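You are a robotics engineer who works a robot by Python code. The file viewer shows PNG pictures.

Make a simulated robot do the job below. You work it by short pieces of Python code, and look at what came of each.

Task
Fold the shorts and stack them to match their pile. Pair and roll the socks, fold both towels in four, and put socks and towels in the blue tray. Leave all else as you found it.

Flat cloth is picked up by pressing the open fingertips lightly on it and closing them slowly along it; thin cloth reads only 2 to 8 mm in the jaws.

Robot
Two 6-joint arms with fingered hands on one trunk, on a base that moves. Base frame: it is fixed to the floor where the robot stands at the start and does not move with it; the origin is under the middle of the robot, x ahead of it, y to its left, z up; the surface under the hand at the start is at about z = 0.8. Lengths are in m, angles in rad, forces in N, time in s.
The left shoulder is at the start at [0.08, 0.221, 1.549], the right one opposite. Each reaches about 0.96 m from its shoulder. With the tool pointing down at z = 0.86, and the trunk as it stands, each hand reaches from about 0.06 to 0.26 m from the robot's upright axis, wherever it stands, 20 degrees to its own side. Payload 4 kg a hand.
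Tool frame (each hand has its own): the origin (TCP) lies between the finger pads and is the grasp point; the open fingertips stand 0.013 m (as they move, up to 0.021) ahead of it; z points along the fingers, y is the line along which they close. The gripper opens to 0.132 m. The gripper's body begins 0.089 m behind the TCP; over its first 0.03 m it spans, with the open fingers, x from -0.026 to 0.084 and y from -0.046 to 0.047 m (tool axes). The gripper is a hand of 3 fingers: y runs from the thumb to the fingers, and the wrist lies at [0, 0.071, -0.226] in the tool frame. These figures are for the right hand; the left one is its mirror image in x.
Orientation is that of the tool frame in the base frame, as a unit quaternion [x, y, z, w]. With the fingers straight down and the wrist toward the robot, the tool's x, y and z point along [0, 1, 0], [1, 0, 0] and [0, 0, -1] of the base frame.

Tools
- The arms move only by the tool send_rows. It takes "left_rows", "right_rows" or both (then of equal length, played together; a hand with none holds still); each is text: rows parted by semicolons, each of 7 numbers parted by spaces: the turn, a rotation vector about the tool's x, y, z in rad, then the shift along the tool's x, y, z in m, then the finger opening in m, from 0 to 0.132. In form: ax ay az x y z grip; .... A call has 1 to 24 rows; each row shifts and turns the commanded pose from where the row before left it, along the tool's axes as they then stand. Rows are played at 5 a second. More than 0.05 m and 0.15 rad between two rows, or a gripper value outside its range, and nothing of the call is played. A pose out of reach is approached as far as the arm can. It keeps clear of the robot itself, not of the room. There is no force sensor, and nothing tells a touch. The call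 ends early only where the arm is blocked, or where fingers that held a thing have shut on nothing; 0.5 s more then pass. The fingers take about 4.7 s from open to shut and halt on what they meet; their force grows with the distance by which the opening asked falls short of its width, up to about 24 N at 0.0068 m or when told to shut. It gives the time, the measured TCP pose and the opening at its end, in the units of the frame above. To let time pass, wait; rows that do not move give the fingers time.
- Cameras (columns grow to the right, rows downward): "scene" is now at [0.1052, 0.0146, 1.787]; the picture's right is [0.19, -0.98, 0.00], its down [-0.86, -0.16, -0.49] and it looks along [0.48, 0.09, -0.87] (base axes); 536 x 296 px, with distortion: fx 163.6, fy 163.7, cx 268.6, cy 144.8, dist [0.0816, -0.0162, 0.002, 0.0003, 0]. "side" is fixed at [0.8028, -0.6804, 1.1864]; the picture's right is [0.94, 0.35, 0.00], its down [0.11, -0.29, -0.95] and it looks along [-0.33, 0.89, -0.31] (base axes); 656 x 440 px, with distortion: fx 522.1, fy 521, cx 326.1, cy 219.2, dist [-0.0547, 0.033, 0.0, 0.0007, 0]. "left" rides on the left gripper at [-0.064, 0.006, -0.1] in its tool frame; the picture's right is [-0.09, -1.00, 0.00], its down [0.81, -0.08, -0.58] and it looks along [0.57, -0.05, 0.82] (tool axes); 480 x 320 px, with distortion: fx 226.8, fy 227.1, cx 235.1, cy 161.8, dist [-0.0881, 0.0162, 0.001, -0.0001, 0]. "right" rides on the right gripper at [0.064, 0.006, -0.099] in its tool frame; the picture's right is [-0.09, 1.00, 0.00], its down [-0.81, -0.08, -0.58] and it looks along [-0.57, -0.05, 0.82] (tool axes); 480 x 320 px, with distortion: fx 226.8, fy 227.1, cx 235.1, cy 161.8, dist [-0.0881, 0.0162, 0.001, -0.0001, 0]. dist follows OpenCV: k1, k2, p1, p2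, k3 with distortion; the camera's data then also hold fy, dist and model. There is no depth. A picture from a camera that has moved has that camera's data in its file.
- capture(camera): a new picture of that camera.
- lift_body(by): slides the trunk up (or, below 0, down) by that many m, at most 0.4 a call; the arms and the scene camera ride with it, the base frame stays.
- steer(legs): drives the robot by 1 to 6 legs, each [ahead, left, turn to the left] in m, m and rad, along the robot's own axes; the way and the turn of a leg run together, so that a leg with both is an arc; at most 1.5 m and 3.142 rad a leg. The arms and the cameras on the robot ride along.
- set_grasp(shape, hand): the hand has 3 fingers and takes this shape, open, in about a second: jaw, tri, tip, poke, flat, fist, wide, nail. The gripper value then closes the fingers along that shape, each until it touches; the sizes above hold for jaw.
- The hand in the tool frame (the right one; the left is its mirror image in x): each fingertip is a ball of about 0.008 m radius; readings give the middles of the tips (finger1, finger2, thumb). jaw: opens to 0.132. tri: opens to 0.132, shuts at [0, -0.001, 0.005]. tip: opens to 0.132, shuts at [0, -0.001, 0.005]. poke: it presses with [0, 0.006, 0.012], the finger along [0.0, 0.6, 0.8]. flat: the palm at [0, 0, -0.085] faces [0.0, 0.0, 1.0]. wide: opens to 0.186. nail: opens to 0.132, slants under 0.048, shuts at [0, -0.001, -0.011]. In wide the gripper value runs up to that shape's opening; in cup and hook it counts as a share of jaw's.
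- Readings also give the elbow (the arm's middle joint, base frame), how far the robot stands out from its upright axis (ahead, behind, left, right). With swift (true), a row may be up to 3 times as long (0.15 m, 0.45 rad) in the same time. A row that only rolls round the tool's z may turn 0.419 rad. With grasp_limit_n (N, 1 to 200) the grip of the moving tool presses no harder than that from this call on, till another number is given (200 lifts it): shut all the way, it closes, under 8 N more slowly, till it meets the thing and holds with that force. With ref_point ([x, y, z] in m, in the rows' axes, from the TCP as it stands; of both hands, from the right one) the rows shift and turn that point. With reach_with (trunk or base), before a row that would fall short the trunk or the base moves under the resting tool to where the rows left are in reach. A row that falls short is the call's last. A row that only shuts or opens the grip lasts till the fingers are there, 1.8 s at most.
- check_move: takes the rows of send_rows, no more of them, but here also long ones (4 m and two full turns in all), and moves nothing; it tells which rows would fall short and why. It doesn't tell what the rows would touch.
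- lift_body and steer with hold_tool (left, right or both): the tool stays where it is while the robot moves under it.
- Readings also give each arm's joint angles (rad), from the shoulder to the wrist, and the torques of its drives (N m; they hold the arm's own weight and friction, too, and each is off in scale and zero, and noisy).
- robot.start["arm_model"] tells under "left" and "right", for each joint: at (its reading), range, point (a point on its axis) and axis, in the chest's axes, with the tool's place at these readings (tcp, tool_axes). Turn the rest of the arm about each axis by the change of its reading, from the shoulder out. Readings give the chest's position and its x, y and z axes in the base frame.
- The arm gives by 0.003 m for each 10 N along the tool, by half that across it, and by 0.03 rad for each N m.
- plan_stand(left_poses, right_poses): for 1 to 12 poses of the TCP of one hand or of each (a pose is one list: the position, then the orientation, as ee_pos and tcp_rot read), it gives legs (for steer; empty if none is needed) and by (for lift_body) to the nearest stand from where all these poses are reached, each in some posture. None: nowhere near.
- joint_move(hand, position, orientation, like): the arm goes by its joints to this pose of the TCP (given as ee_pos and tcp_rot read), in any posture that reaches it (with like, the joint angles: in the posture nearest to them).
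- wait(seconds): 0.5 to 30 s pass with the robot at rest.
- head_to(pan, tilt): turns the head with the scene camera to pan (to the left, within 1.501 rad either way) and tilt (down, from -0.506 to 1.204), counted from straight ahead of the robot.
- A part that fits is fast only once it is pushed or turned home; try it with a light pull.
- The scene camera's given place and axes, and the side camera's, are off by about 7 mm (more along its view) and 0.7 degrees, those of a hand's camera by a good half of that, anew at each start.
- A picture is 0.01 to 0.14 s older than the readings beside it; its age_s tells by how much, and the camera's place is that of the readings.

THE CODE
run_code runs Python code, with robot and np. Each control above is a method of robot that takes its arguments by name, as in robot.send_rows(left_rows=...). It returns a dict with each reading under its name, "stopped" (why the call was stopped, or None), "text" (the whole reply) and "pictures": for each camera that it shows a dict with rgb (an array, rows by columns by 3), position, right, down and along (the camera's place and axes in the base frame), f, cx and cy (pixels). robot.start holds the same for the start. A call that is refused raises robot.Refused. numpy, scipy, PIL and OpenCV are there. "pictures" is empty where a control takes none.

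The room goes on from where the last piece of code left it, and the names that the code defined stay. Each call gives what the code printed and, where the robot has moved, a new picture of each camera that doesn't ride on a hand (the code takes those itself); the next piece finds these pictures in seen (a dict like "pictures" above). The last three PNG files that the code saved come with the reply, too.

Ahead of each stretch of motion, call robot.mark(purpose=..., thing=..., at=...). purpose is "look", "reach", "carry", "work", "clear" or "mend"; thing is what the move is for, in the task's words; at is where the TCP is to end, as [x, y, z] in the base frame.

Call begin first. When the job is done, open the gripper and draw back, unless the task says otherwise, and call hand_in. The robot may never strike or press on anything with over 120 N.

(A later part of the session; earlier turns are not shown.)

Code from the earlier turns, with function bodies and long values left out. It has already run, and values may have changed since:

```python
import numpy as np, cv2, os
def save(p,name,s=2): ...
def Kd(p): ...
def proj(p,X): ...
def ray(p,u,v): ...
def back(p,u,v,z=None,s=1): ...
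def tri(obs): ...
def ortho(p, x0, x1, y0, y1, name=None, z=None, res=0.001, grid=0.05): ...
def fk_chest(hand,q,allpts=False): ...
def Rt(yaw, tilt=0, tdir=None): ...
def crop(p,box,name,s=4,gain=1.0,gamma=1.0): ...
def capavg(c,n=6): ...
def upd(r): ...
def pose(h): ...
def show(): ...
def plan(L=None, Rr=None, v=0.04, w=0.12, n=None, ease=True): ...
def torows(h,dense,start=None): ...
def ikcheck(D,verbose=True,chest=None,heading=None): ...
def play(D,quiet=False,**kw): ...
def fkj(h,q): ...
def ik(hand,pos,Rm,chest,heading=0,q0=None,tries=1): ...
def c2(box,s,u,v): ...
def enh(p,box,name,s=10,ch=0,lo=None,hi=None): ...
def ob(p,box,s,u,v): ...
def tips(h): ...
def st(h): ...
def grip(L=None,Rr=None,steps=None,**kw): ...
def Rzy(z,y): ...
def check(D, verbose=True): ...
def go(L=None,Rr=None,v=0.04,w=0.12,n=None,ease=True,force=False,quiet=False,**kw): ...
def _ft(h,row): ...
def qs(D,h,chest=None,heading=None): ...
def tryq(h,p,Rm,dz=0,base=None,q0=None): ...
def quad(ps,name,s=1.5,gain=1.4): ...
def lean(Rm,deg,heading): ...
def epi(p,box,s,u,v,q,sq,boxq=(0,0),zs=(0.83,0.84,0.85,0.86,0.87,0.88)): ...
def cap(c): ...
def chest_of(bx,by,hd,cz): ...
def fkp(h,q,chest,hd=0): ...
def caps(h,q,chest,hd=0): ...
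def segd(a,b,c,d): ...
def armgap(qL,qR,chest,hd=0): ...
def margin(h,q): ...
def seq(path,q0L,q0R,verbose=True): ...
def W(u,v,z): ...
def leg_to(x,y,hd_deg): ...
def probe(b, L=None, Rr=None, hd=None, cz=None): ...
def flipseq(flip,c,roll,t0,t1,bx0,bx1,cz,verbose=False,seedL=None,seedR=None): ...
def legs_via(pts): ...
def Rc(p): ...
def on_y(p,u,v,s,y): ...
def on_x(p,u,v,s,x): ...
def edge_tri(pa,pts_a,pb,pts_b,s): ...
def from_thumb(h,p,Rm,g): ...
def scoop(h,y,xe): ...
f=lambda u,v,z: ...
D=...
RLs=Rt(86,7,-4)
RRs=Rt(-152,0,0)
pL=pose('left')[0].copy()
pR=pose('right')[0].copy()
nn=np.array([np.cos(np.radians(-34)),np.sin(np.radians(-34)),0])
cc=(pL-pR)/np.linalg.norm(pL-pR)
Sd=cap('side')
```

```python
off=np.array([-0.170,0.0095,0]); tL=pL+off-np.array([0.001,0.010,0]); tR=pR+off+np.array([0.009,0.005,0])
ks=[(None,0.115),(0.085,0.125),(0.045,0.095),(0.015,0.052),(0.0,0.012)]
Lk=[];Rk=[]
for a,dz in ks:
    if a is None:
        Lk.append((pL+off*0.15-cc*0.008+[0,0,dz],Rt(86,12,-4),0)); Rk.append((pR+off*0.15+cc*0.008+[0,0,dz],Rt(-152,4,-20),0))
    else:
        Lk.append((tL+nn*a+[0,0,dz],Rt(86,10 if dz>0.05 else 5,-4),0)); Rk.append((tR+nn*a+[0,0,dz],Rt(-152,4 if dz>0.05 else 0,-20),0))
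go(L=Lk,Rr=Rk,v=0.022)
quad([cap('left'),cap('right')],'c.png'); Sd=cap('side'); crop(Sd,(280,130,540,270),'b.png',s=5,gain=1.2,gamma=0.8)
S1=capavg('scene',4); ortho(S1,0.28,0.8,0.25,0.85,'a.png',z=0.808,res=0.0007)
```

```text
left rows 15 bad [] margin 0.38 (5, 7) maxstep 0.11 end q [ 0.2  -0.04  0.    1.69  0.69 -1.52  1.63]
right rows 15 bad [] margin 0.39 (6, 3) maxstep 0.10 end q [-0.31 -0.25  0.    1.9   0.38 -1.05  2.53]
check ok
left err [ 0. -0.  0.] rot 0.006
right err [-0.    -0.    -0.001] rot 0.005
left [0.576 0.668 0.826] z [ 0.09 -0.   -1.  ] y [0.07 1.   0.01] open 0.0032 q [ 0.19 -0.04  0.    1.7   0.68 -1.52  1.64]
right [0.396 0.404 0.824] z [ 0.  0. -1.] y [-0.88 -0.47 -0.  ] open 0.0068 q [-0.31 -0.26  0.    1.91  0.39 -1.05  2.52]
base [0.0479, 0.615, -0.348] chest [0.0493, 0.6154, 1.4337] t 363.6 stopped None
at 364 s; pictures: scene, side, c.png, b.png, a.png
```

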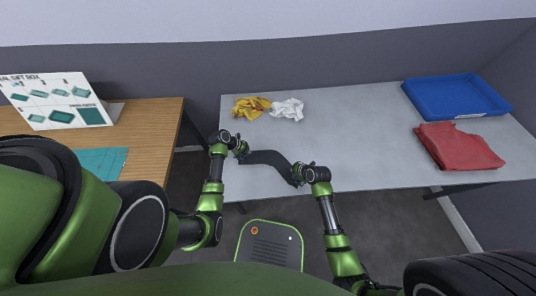

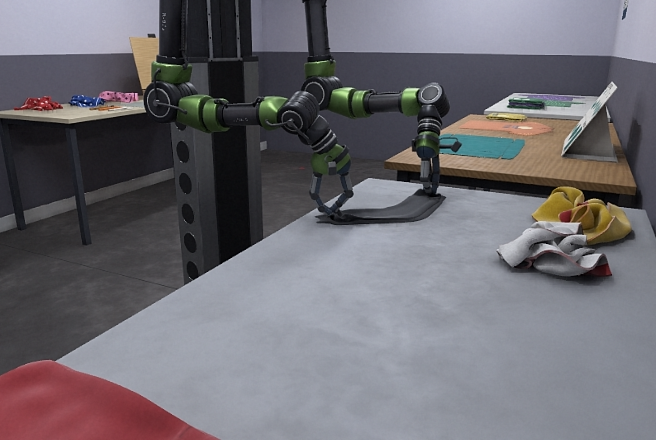

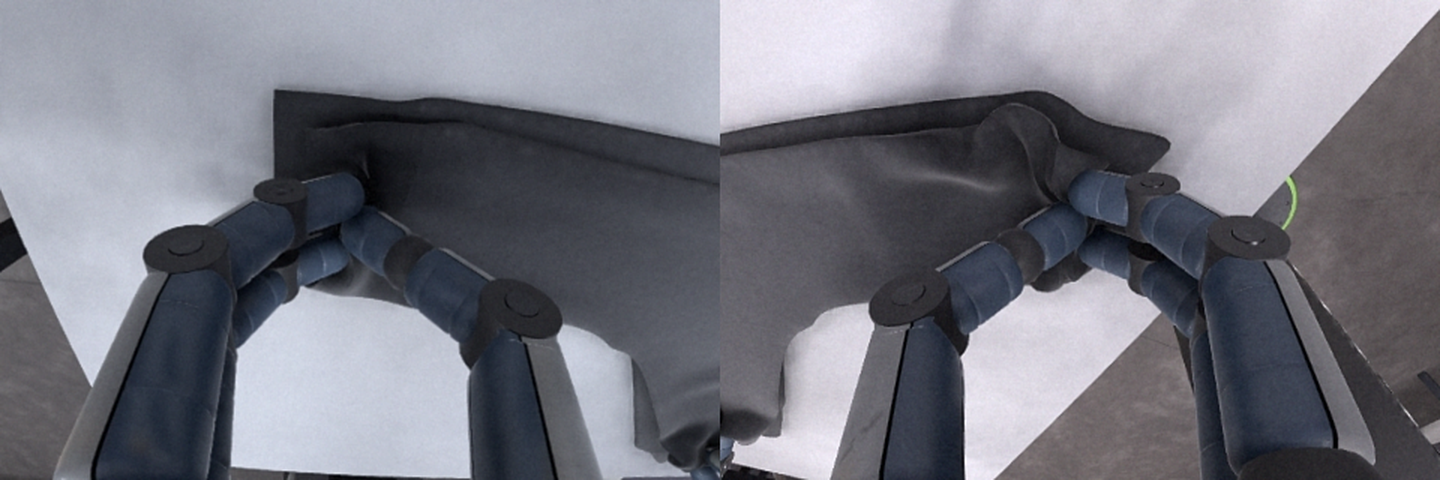

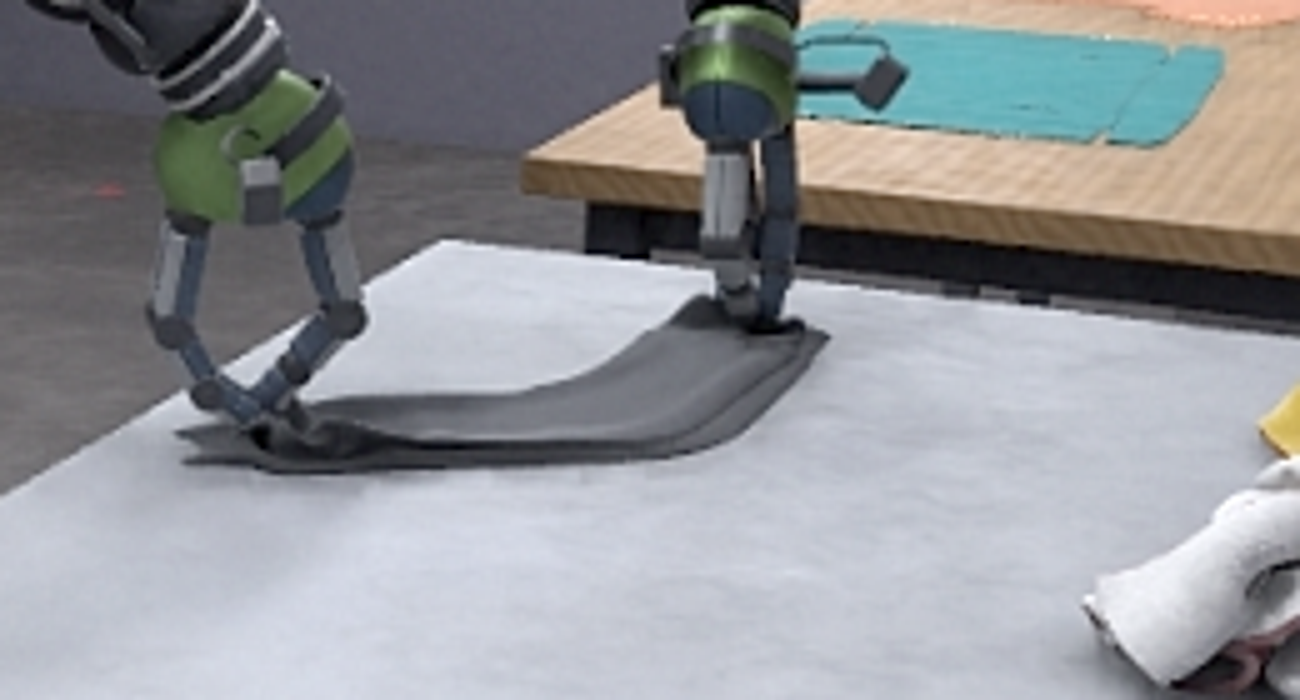

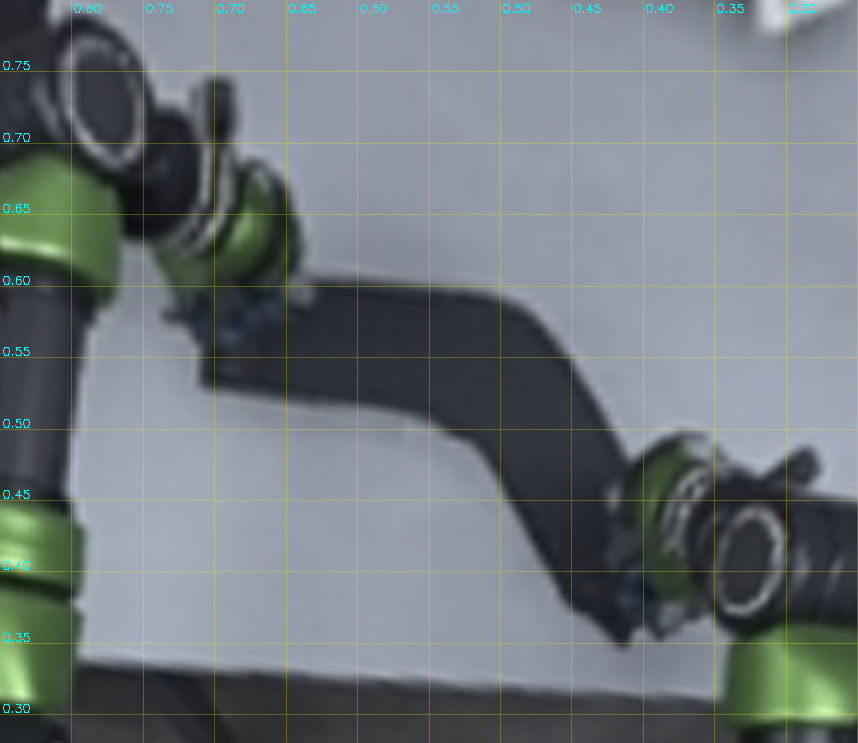

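```python
go(L=[(tL+np.array([0.006,0.004,0.006]),Rt(86,5,-4),0)],Rr=[(tR+np.array([0.0,-0.007,0.006]),Rt(-152,0,-20),0)],v=0.01,quiet=True)
robot.mark(purpose='clear',thing='socks',at=[0.56,0.72,0.95])
grip(L=[0.03],Rr=[0.03])
go(L=[(tL+np.array([0.006,0.006,0.05]),Rt(86,8,-4),0.035),((0.55,0.76,0.95),Rt(80,15,-10),0.04)],Rr=[(tR+np.array([0.0,-0.007,0.04]),Rt(-152,0,-20),0.04),((0.385,0.392,0.875),Rt(-152,5,28),0.05)],v=0.03,quiet=True)
R5=capavg('right',3); L5=cap('left'); quad([L5,R5],'c.png'); Sd=capavg('side',3); crop(Sd,(280,130,540,270),'b.png',s=5,gain=1.2,gamma=0.8)
ortho(R5,0.30,0.56,0.30,0.56,'a.png',z=0.809,res=0.0004,grid=0.02)
```

```text
check ok
check ok
at 367 s; pictures: scene, side, c.png, b.png, a.png
```

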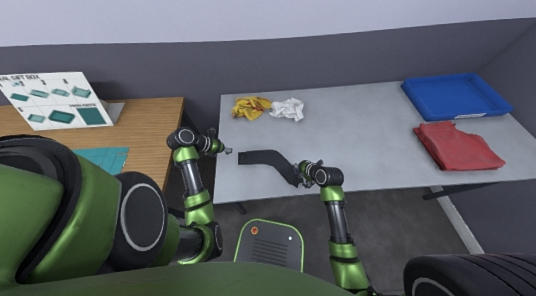

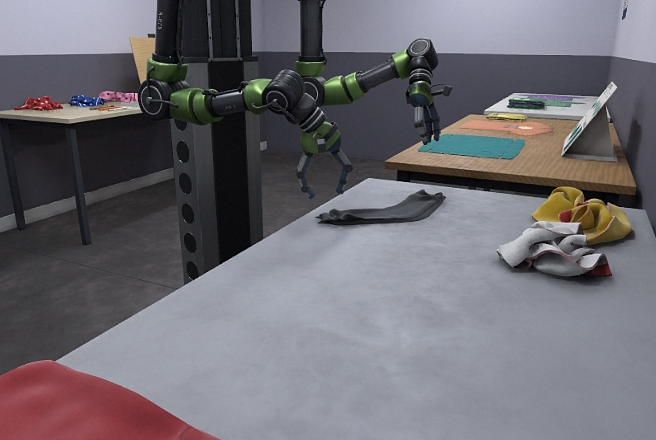

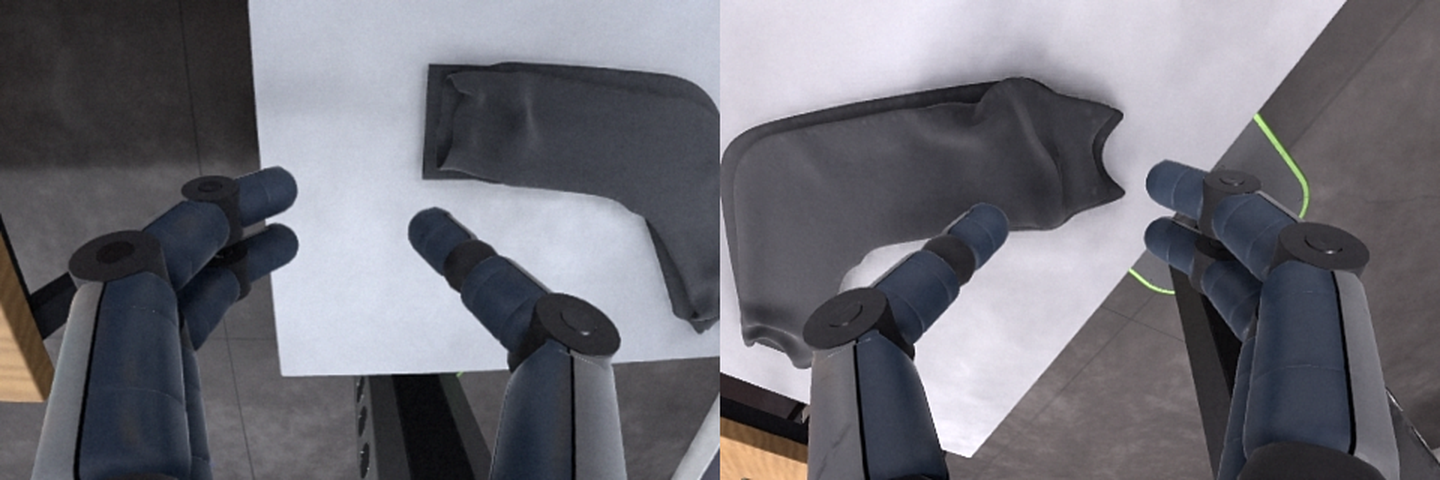

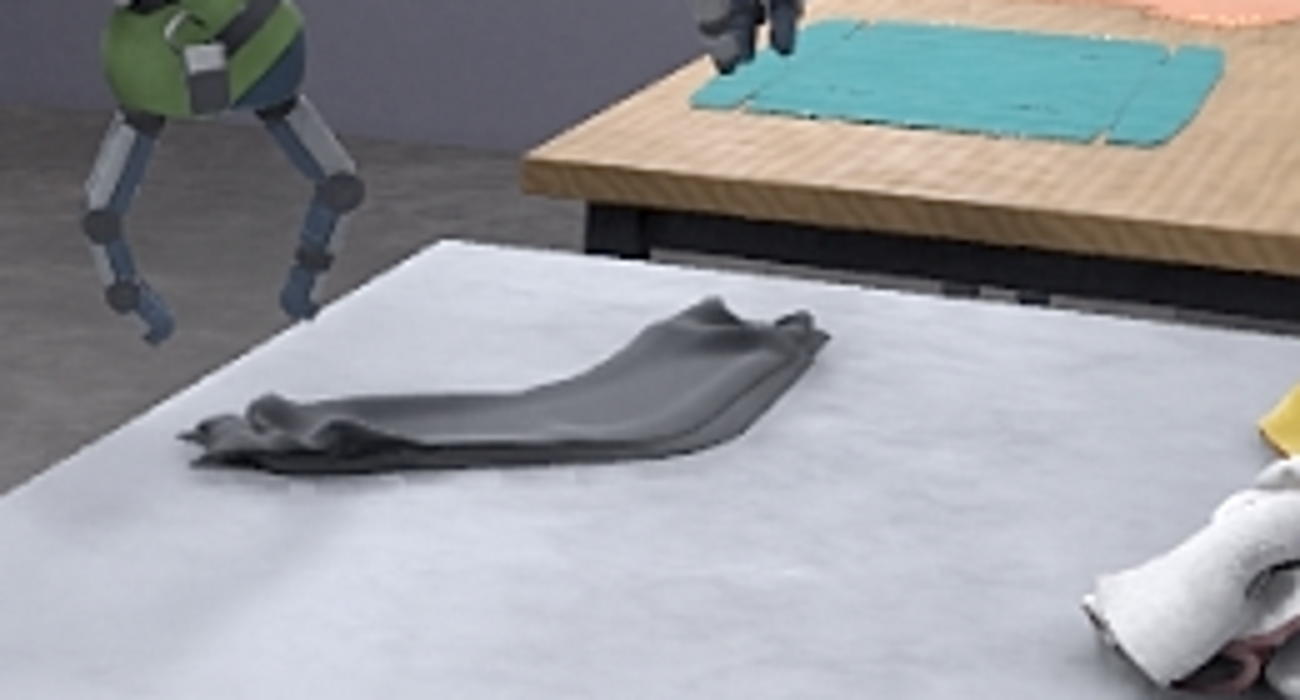

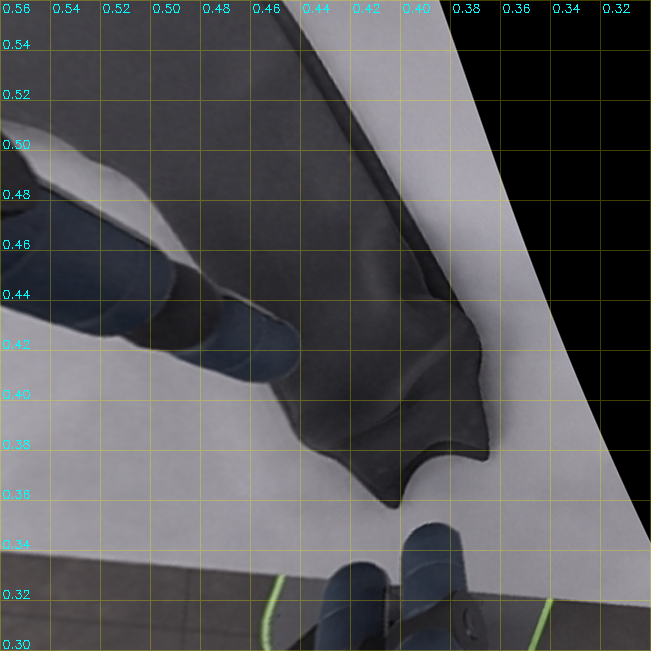

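```python
def sdir(deg): return np.array([np.cos(np.radians(deg)),np.sin(np.radians(deg)),0])
sh=30; sv=sdir(sh); N0=np.array([0.376,0.388,0])
def Rs(t,hd_): return Rt(hd_-180,abs(t),hd_ if t>=0 else hd_-180)
robot.mark(purpose='reach',thing='socks',at=list(N0+sv*0.02+[0,0,0.815]))
go(Rr=[(N0+sv*0.02+[0,0,0.835],Rs(4,sh),0.05),(N0+sv*0.0215+[0,0,0.8145],Rs(4,sh),0.05)],v=0.02,quiet=True)
print(tips('right'))
Ra=cap('right')
robot.mark(purpose='work',thing='socks',at=list(N0+sv*0.046+[0,0,0.815]))
go(Rr=[(N0+sv*0.045+[0,0,0.8145],Rs(4,sh),0.002)],n=10,ease=False,quiet=True); grip(Rr=[0]); show()
print(tips('right'))
Rb=cap('right'); quad([Ra,Rb],'c.png'); Sd=capavg('side',3); crop(Sd,(290,160,460,250),'b.png',s=7,gain=1.2,gamma=0.8)
```

```text
check ok
[[0.372 0.372 0.809]
 [0.36  0.393 0.81 ]
 [0.423 0.416 0.815]]
check ok
left [0.55  0.761 0.949] z [ 0.25 -0.05 -0.97] y [ 0.17  0.99 -0.  ] open 0.0388 q [ 0.49 -0.14  0.    2.15  0.79 -1.9   1.47]
right [0.415 0.41  0.813] z [ 0.06  0.03 -1.  ] y [-0.86 -0.5  -0.07] open 0.0128 q [-0.3  -0.24  0.    1.84  0.47 -0.97  2.43]
base [0.0479, 0.615, -0.348] chest [0.0487, 0.6157, 1.4338] t 371.4 stopped None
[[0.414 0.394 0.809]
 [0.401 0.416 0.81 ]
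 [0.421 0.413 0.813]]
at 372 s; pictures: scene, side, c.png, b.png
```

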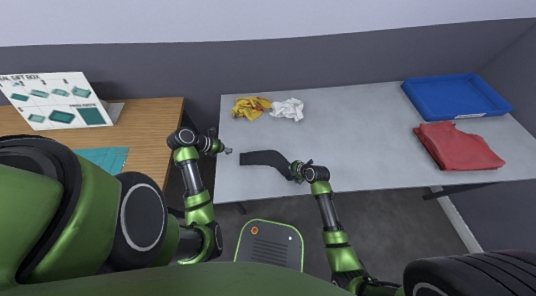

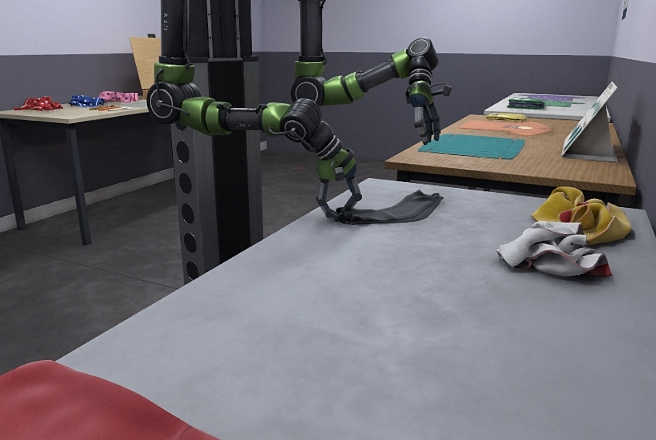

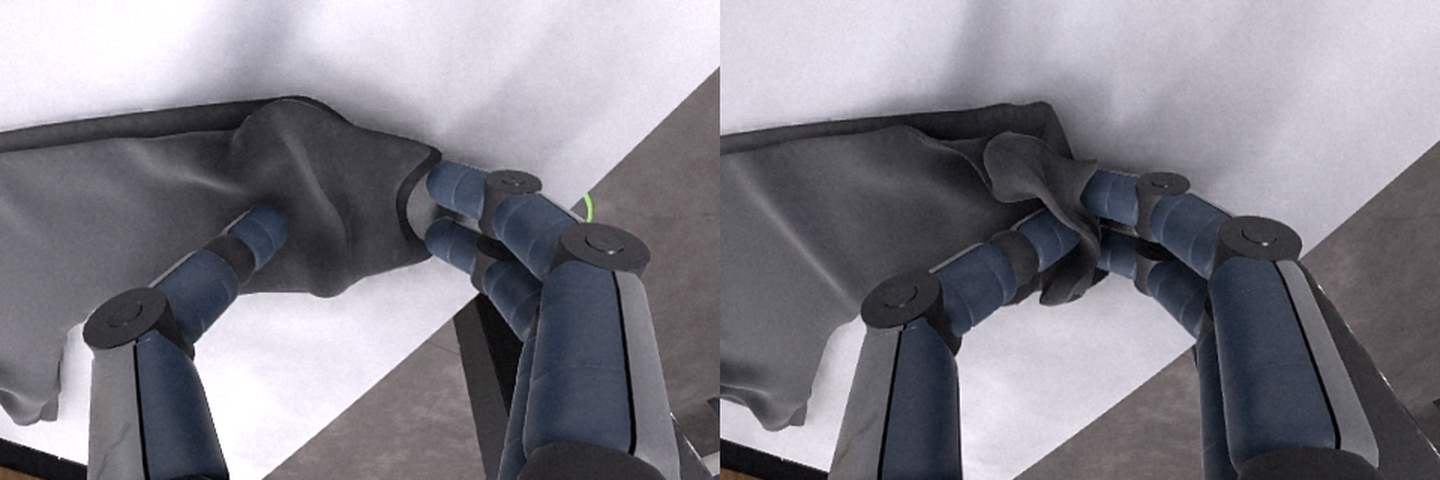

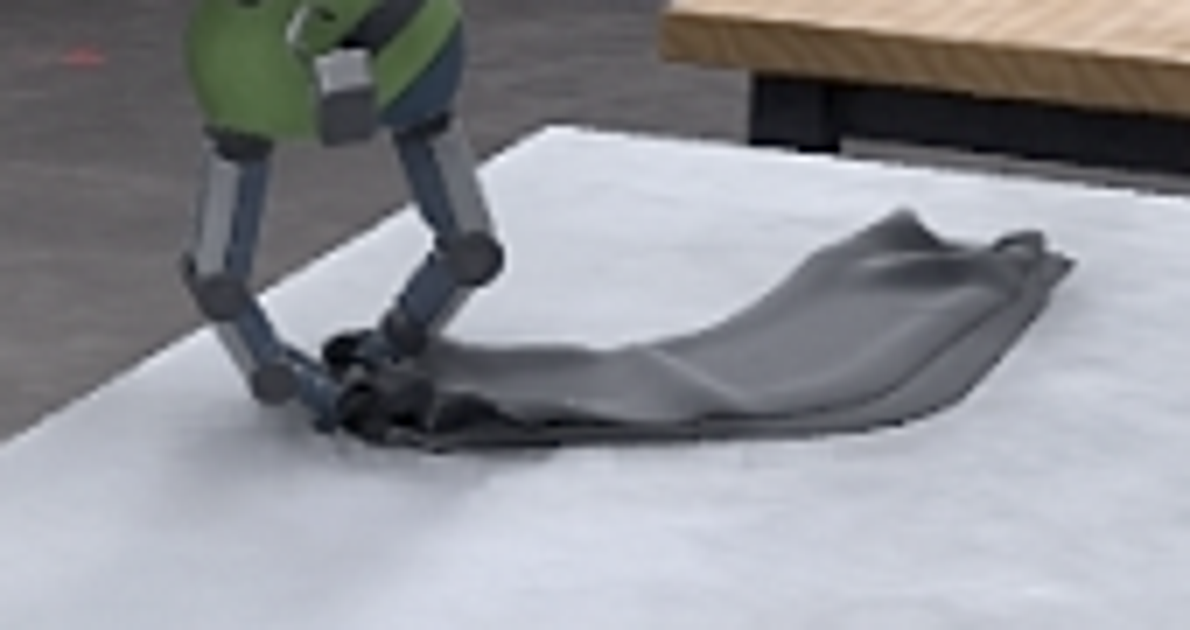

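```python
go(Rr=[(N0+sv*0.052+[0,0,0.838],Rs(-6,sh),0),(N0+sv*0.075+[0,0,0.848],Rs(-22,sh),0)],v=0.015,quiet=True)
Ra=cap('right'); Sa=cap('side')
go(Rr=[(N0+sv*0.098+[0,0,0.84],Rs(-33,sh),0),(N0+sv*0.108+[0,0,0.83],Rs(-36,sh),0)],v=0.015,quiet=True); show()
Rb=cap('right'); quad([Ra,Rb],'c.png'); Sd=capavg('side',3); crop(Sa,(290,160,460,250),'a.png',s=7,gain=1.2,gamma=0.8); crop(Sd,(290,160,460,250),'b.png',s=7,gain=1.2,gamma=0.8)
```

```text
check ok
check ok
left [0.55  0.761 0.949] z [ 0.25 -0.05 -0.97] y [ 0.17  0.99 -0.  ] open 0.0388 q [ 0.49 -0.15  0.    2.15  0.79 -1.9   1.47]
right [0.47  0.442 0.83 ] z [-0.51 -0.3  -0.81] y [-0.7  -0.4   0.59] open 0.01 q [-0.55  0.32  0.    1.26  0.02 -1.51  2.82]
base [0.0479, 0.615, -0.348] chest [0.0501, 0.616, 1.4337] t 375.4 stopped None
at 376 s; pictures: scene, side, c.png, a.png, b.png
```

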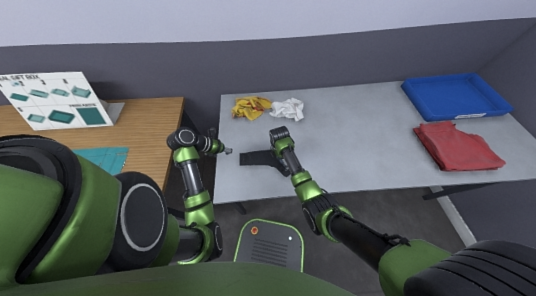

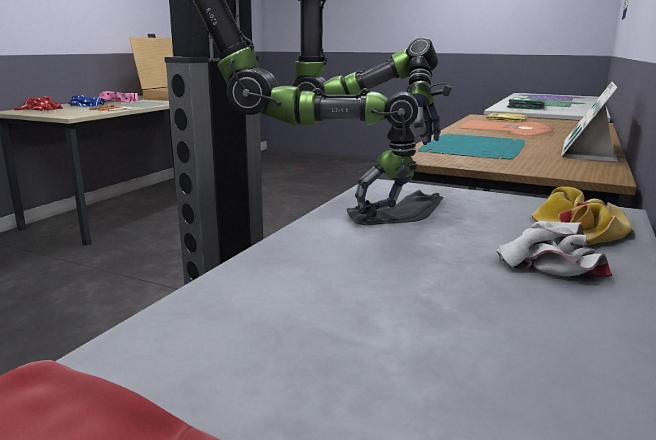

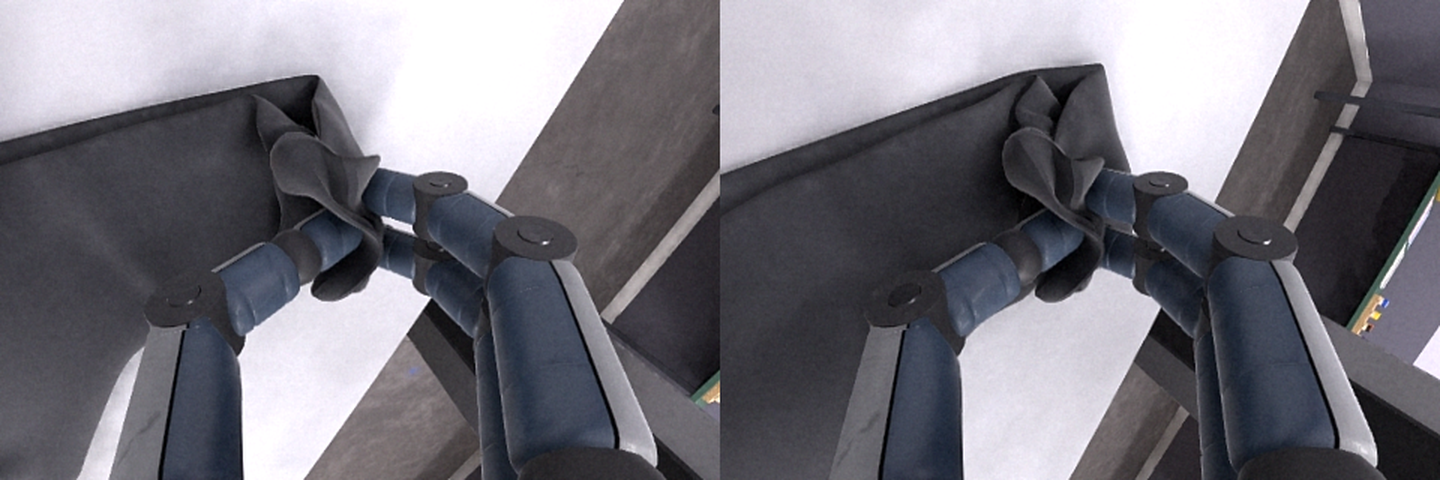

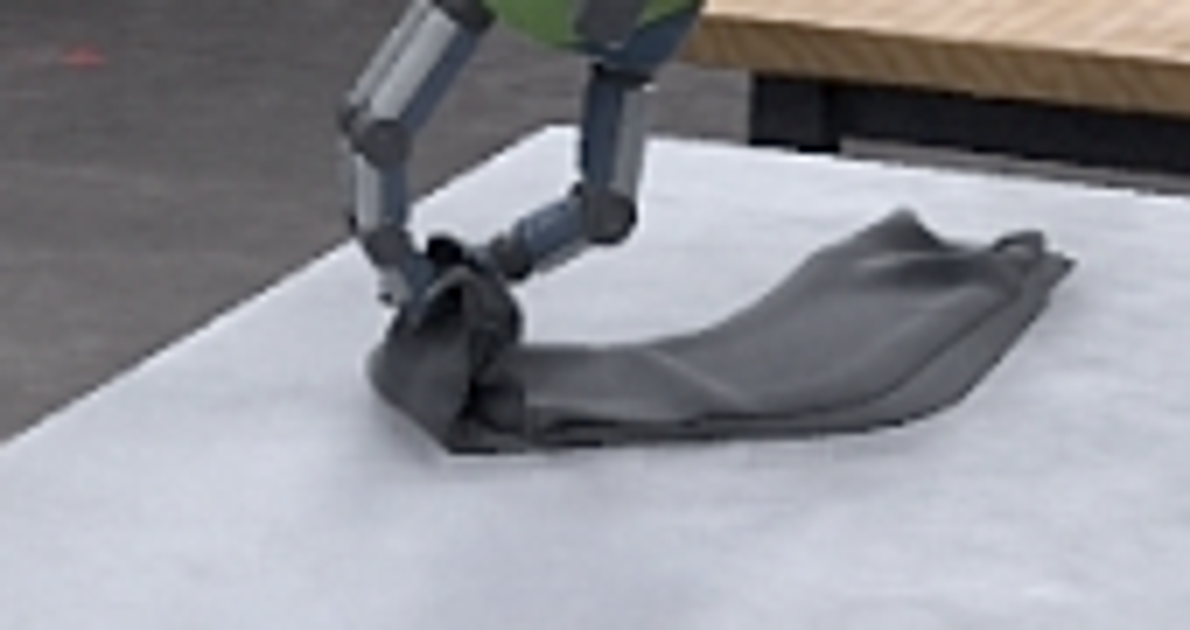

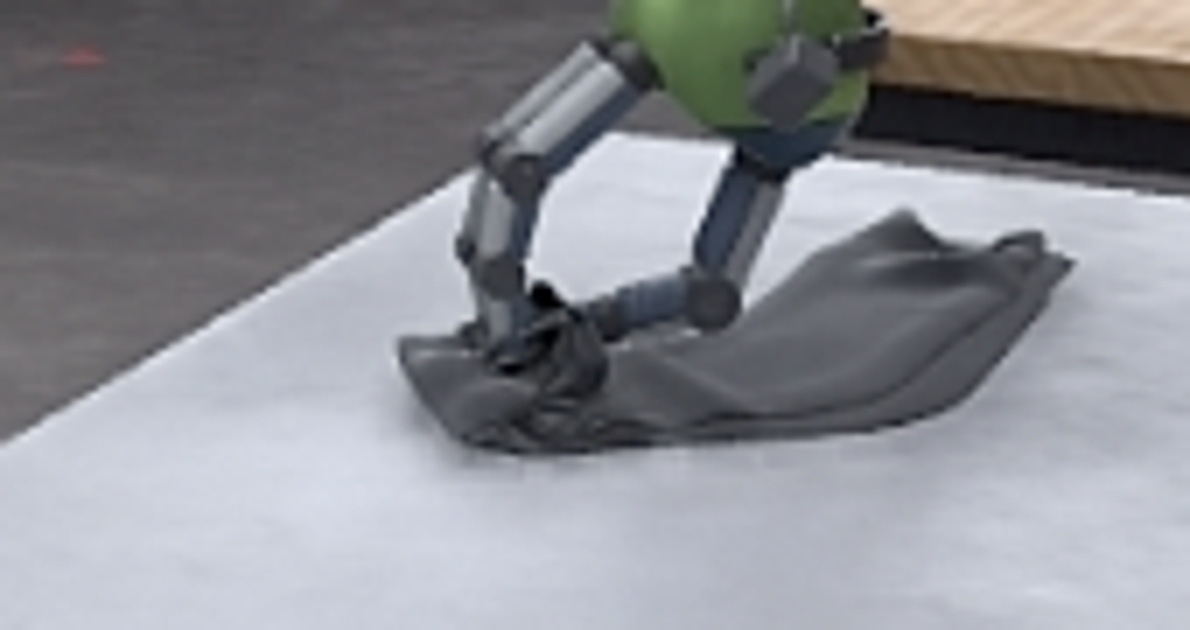

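```python
go(Rr=[(N0+sv*0.121+[0,0,0.831],Rs(-28,sh),0.022)],n=5,ease=False,quiet=True)
go(Rr=[(N0+sv*0.12+[0,0,0.852],Rs(-14,sh),0.036),(N0+sv*0.095+[0,0,0.868],Rs(8,sh),0.05)],v=0.015,quiet=True)
R5=capavg('right',3); Sd=capavg('side',3); crop(Sd,(290,160,460,250),'b.png',s=7,gain=1.2,gamma=0.8); crop(R5,(60,0,400,240),'c.png',s=3,gain=1.3,gamma=0.7)
ortho(R5,0.36,0.62,0.34,0.60,'a.png',z=0.81,res=0.0004,grid=0.02)
```

```text
check ok
check ok
at 379 s; pictures: scene, side, b.png, c.png, a.png
```

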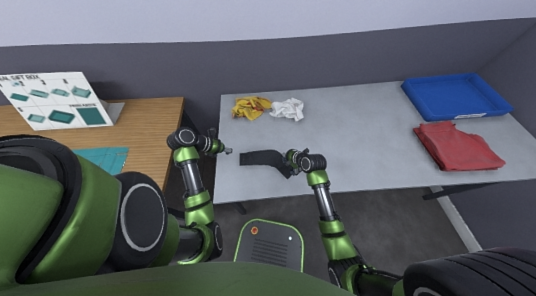

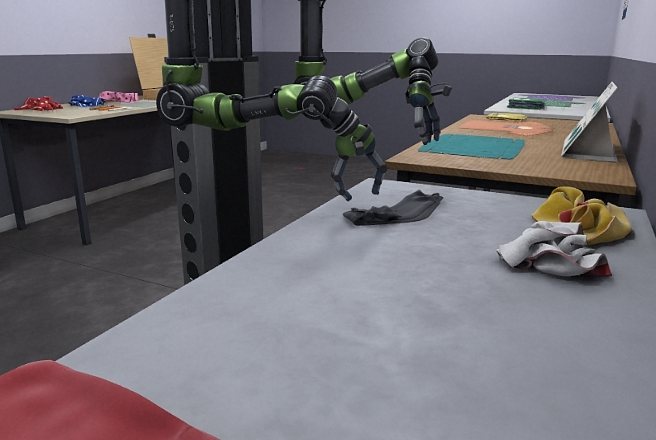

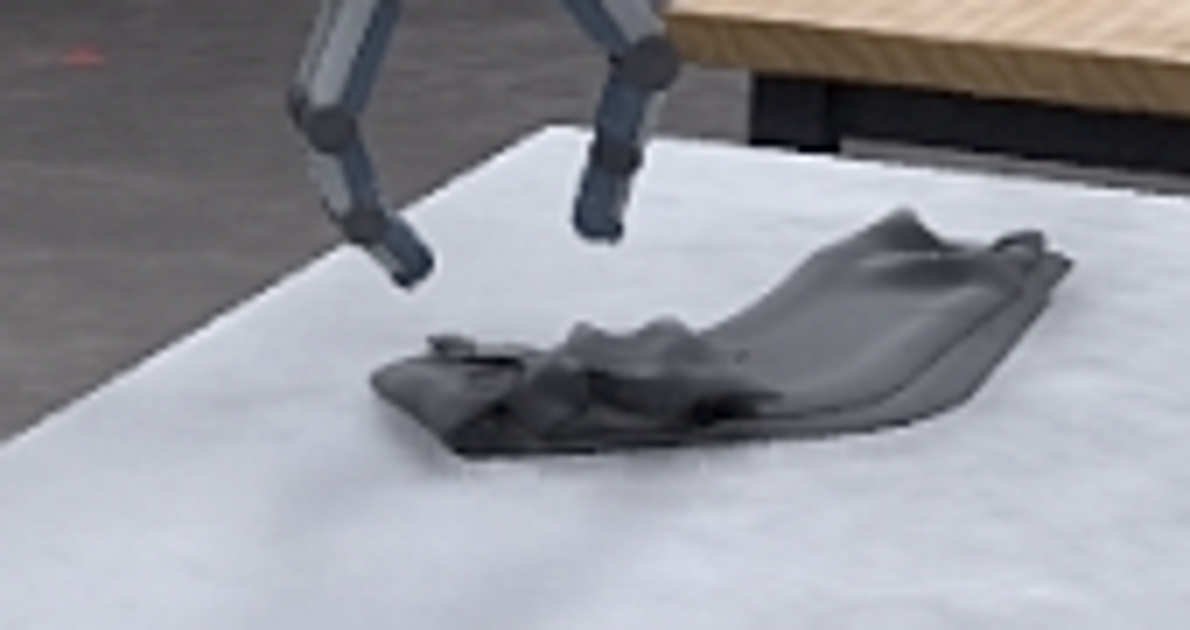

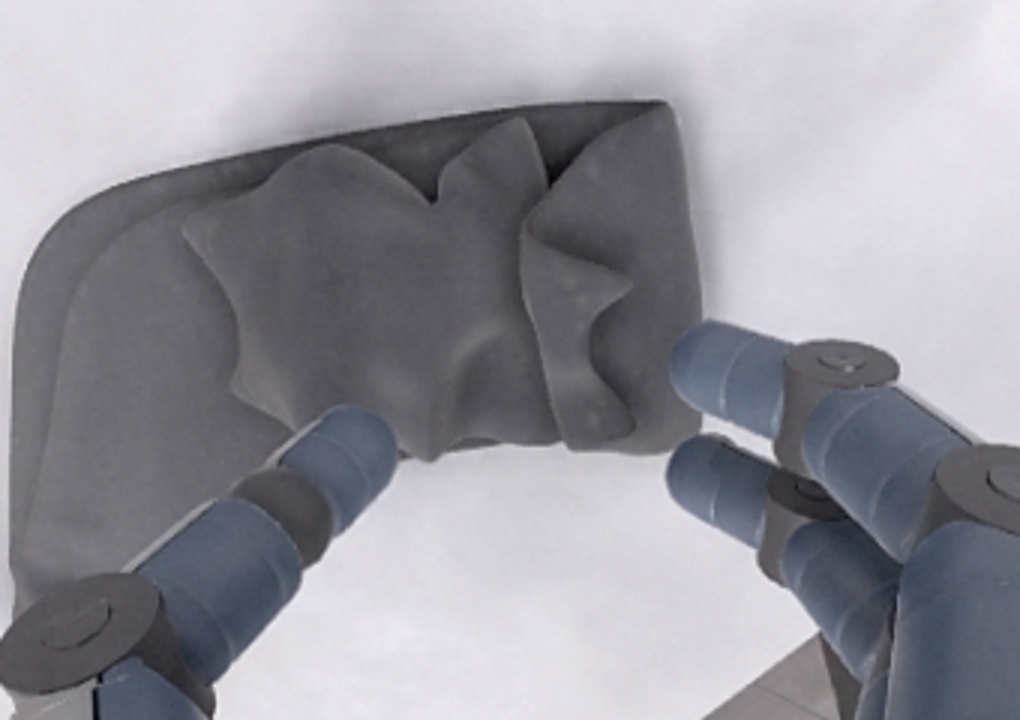

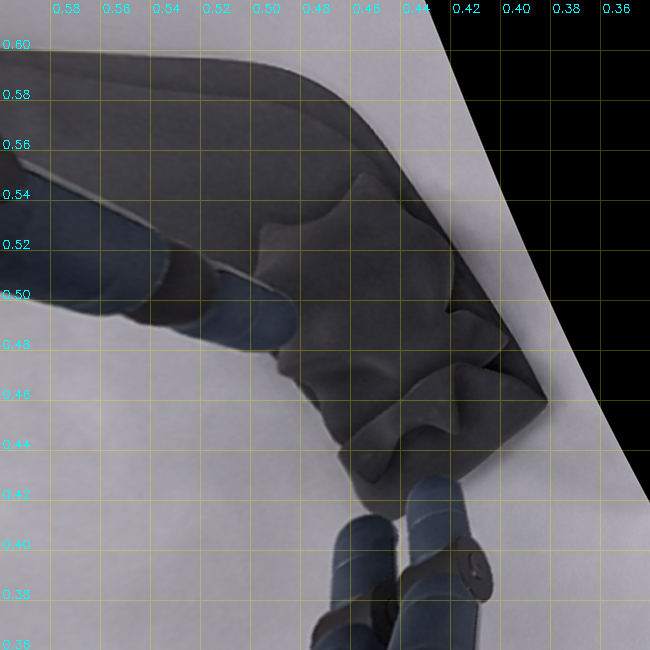

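```python
def Z(z): return np.array([0,0,z])
def roll_pinch(N,sh,reach_in,t=8,zt=0.816):
    sv=sdir(sh); N=np.array([N[0],N[1],0]); dist=reach_in+0.012; g=dist-0.017; mid=-0.012+dist/2
    zc=0.8090+0.005+dist/2*np.sin(np.radians(t))
    go(Rr=[(N+sv*(mid-0.003)+Z(zc+0.022),Rs(t,sh),g),(N+sv*mid+Z(zc),Rs(t,sh),g)],v=0.02,quiet=True)
    n=int(np.ceil(g/0.0053))
    go(Rr=[(N+sv*(mid+g*0.3)+Z(0.8145+0.008*np.sin(np.radians(t))),Rs(t,sh),0.003)],n=n,ease=False,quiet=True); grip(Rr=[0])
    return mid+g*0.3
N1=np.array([0.436,0.414,0]); sh=38
robot.mark(purpose='work',thing='socks',at=[0.52,0.485,0.835])
s1=roll_pinch(N1,sh,0.044); show(); print(s1,tips('right'))
Rb=cap('right'); crop(Rb,(60,0,400,240),'c.png',s=3,gain=1.3,gamma=0.7); Sd=capavg('side',3); crop(Sd,(290,160,460,250),'b.png',s=7,gain=1.2,gamma=0.8)
```

```text
check ok
check ok
left [0.55  0.761 0.949] z [ 0.25 -0.05 -0.97] y [ 0.17  0.99 -0.  ] open 0.0388 q [ 0.49 -0.14  0.    2.15  0.79 -1.9   1.47]
right [0.458 0.431 0.815] z [ 0.11  0.09 -0.99] y [-0.78 -0.61 -0.14] open 0.0096 q [-0.31 -0.14  0.    1.74  0.62 -0.98  2.26]
base [0.0479, 0.615, -0.348] chest [0.0491, 0.6157, 1.4337] t 383.3 stopped None
0.027699999999999995 [[0.46  0.417 0.812]
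 [0.444 0.435 0.81 ]
 [0.464 0.435 0.816]]
at 383 s; pictures: scene, side, c.png, b.png
```

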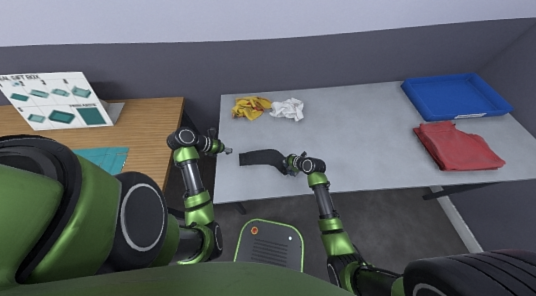

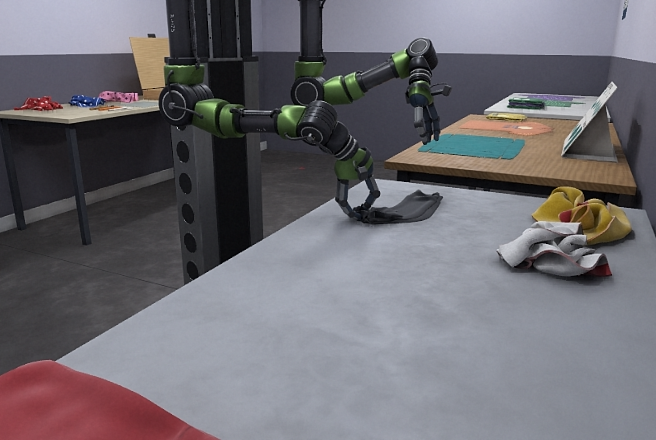

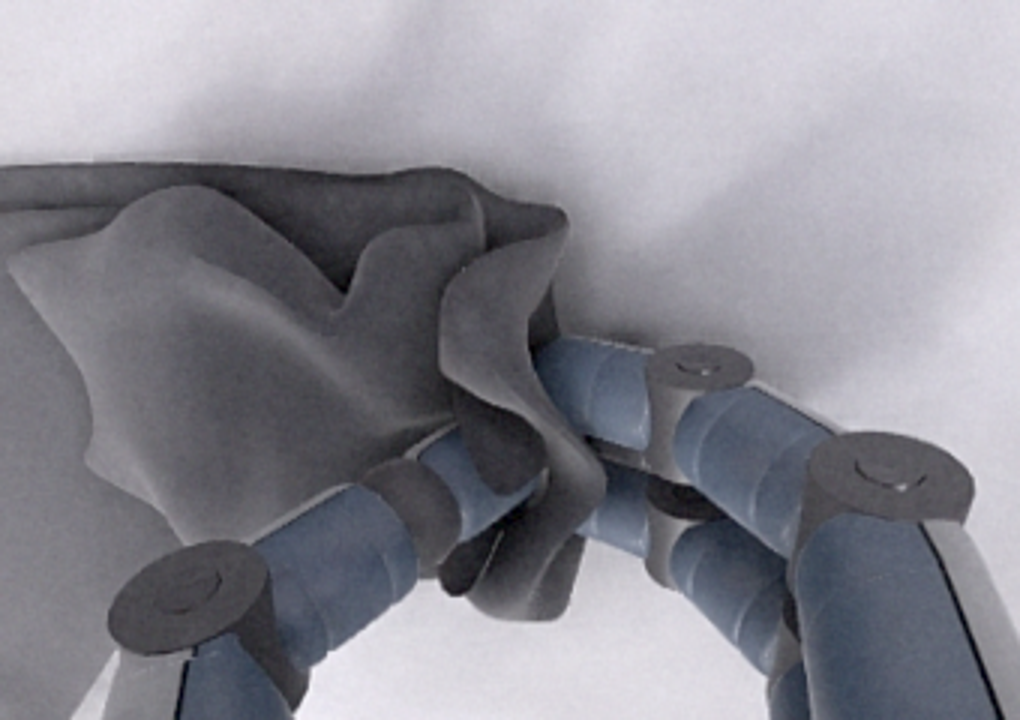

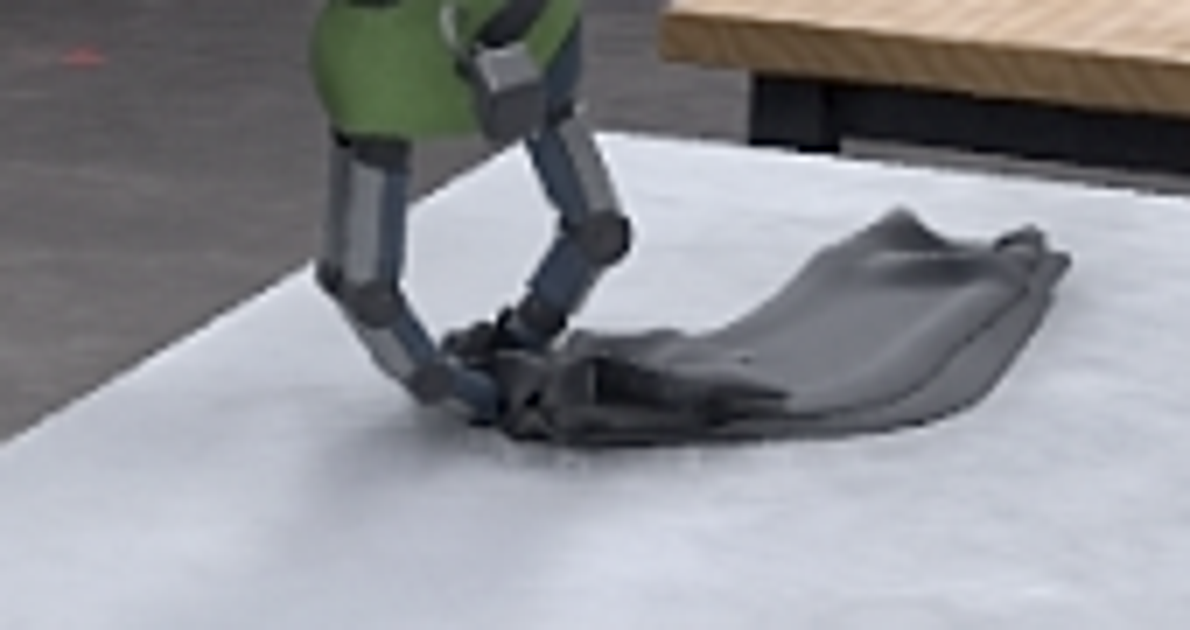

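```python
def roll_over(P0,sh,trav,sh2=None,zend=0.832,tend=-38,hgt=None):
    sh2=sh if sh2 is None else sh2; sv=sdir((sh+sh2)/2); P0=np.array([P0[0],P0[1],0]); hgt=hgt or (0.818+trav*0.45)
    m=lambda f: sh+(sh2-sh)*f
    go(Rr=[(P0+sv*trav*0.12+Z(0.815+(hgt-0.815)*0.65),Rs(-4,m(0.15)),0),(P0+sv*trav*0.48+Z(hgt),Rs(-20,m(0.5)),0),(P0+sv*trav*0.85+Z(zend+(hgt-zend)*0.6),Rs(tend+5,m(0.85)),0),(P0+sv*trav+Z(zend),Rs(tend,sh2),0)],v=0.018,quiet=True)
    return P0+sv*trav
def roll_release(P1,sh2,nxt,sh3,zend=0.832,tend=-38,zup=0.875):
    sv=sdir(sh2)
    go(Rr=[(P1+sv*0.013+Z(zend+0.001),Rs(tend+9,sh2),0.024)],n=5,ease=False,quiet=True)
    go(Rr=[(P1+sv*0.014+Z(zend+0.024),Rs(-14,(sh2+sh3)/2),0.036),(np.array([nxt[0],nxt[1],zup]),Rs(8,sh3),0.046)],v=0.016,quiet=True)
def look_sock(box=(0.42,0.68,0.40,0.66),z=0.812):
    global R5,Sd
    R5=capavg('right',3); Sd=capavg('side',3); crop(Sd,(320,160,490,250),'b.png',s=7,gain=1.2,gamma=0.8); crop(R5,(60,0,400,240),'c.png',s=3,gain=1.3,gamma=0.7)
    ortho(R5,*box,'a.png',z=z,res=0.0004,grid=0.02)
P1=roll_over(pose('right')[0],38,0.08,46); show()
roll_release(P1,46,P1-sdir(46)*0.012,55); look_sock()
```

```text
check ok
left [0.55  0.761 0.949] z [ 0.25 -0.05 -0.97] y [ 0.17  0.99 -0.  ] open 0.0388 q [ 0.49 -0.15  0.    2.16  0.79 -1.9   1.47]
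right [0.517 0.485 0.832] z [-0.43 -0.45 -0.79] y [-0.55 -0.56  0.62] open 0.0088 q [-0.65  0.5   0.    0.98  0.01 -1.45  2.64]
base [0.0479, 0.615, -0.348] chest [0.0504, 0.6163, 1.4337] t 385.7 stopped None
check ok
check ok
at 389 s; pictures: scene, side, b.png, c.png, a.png
```

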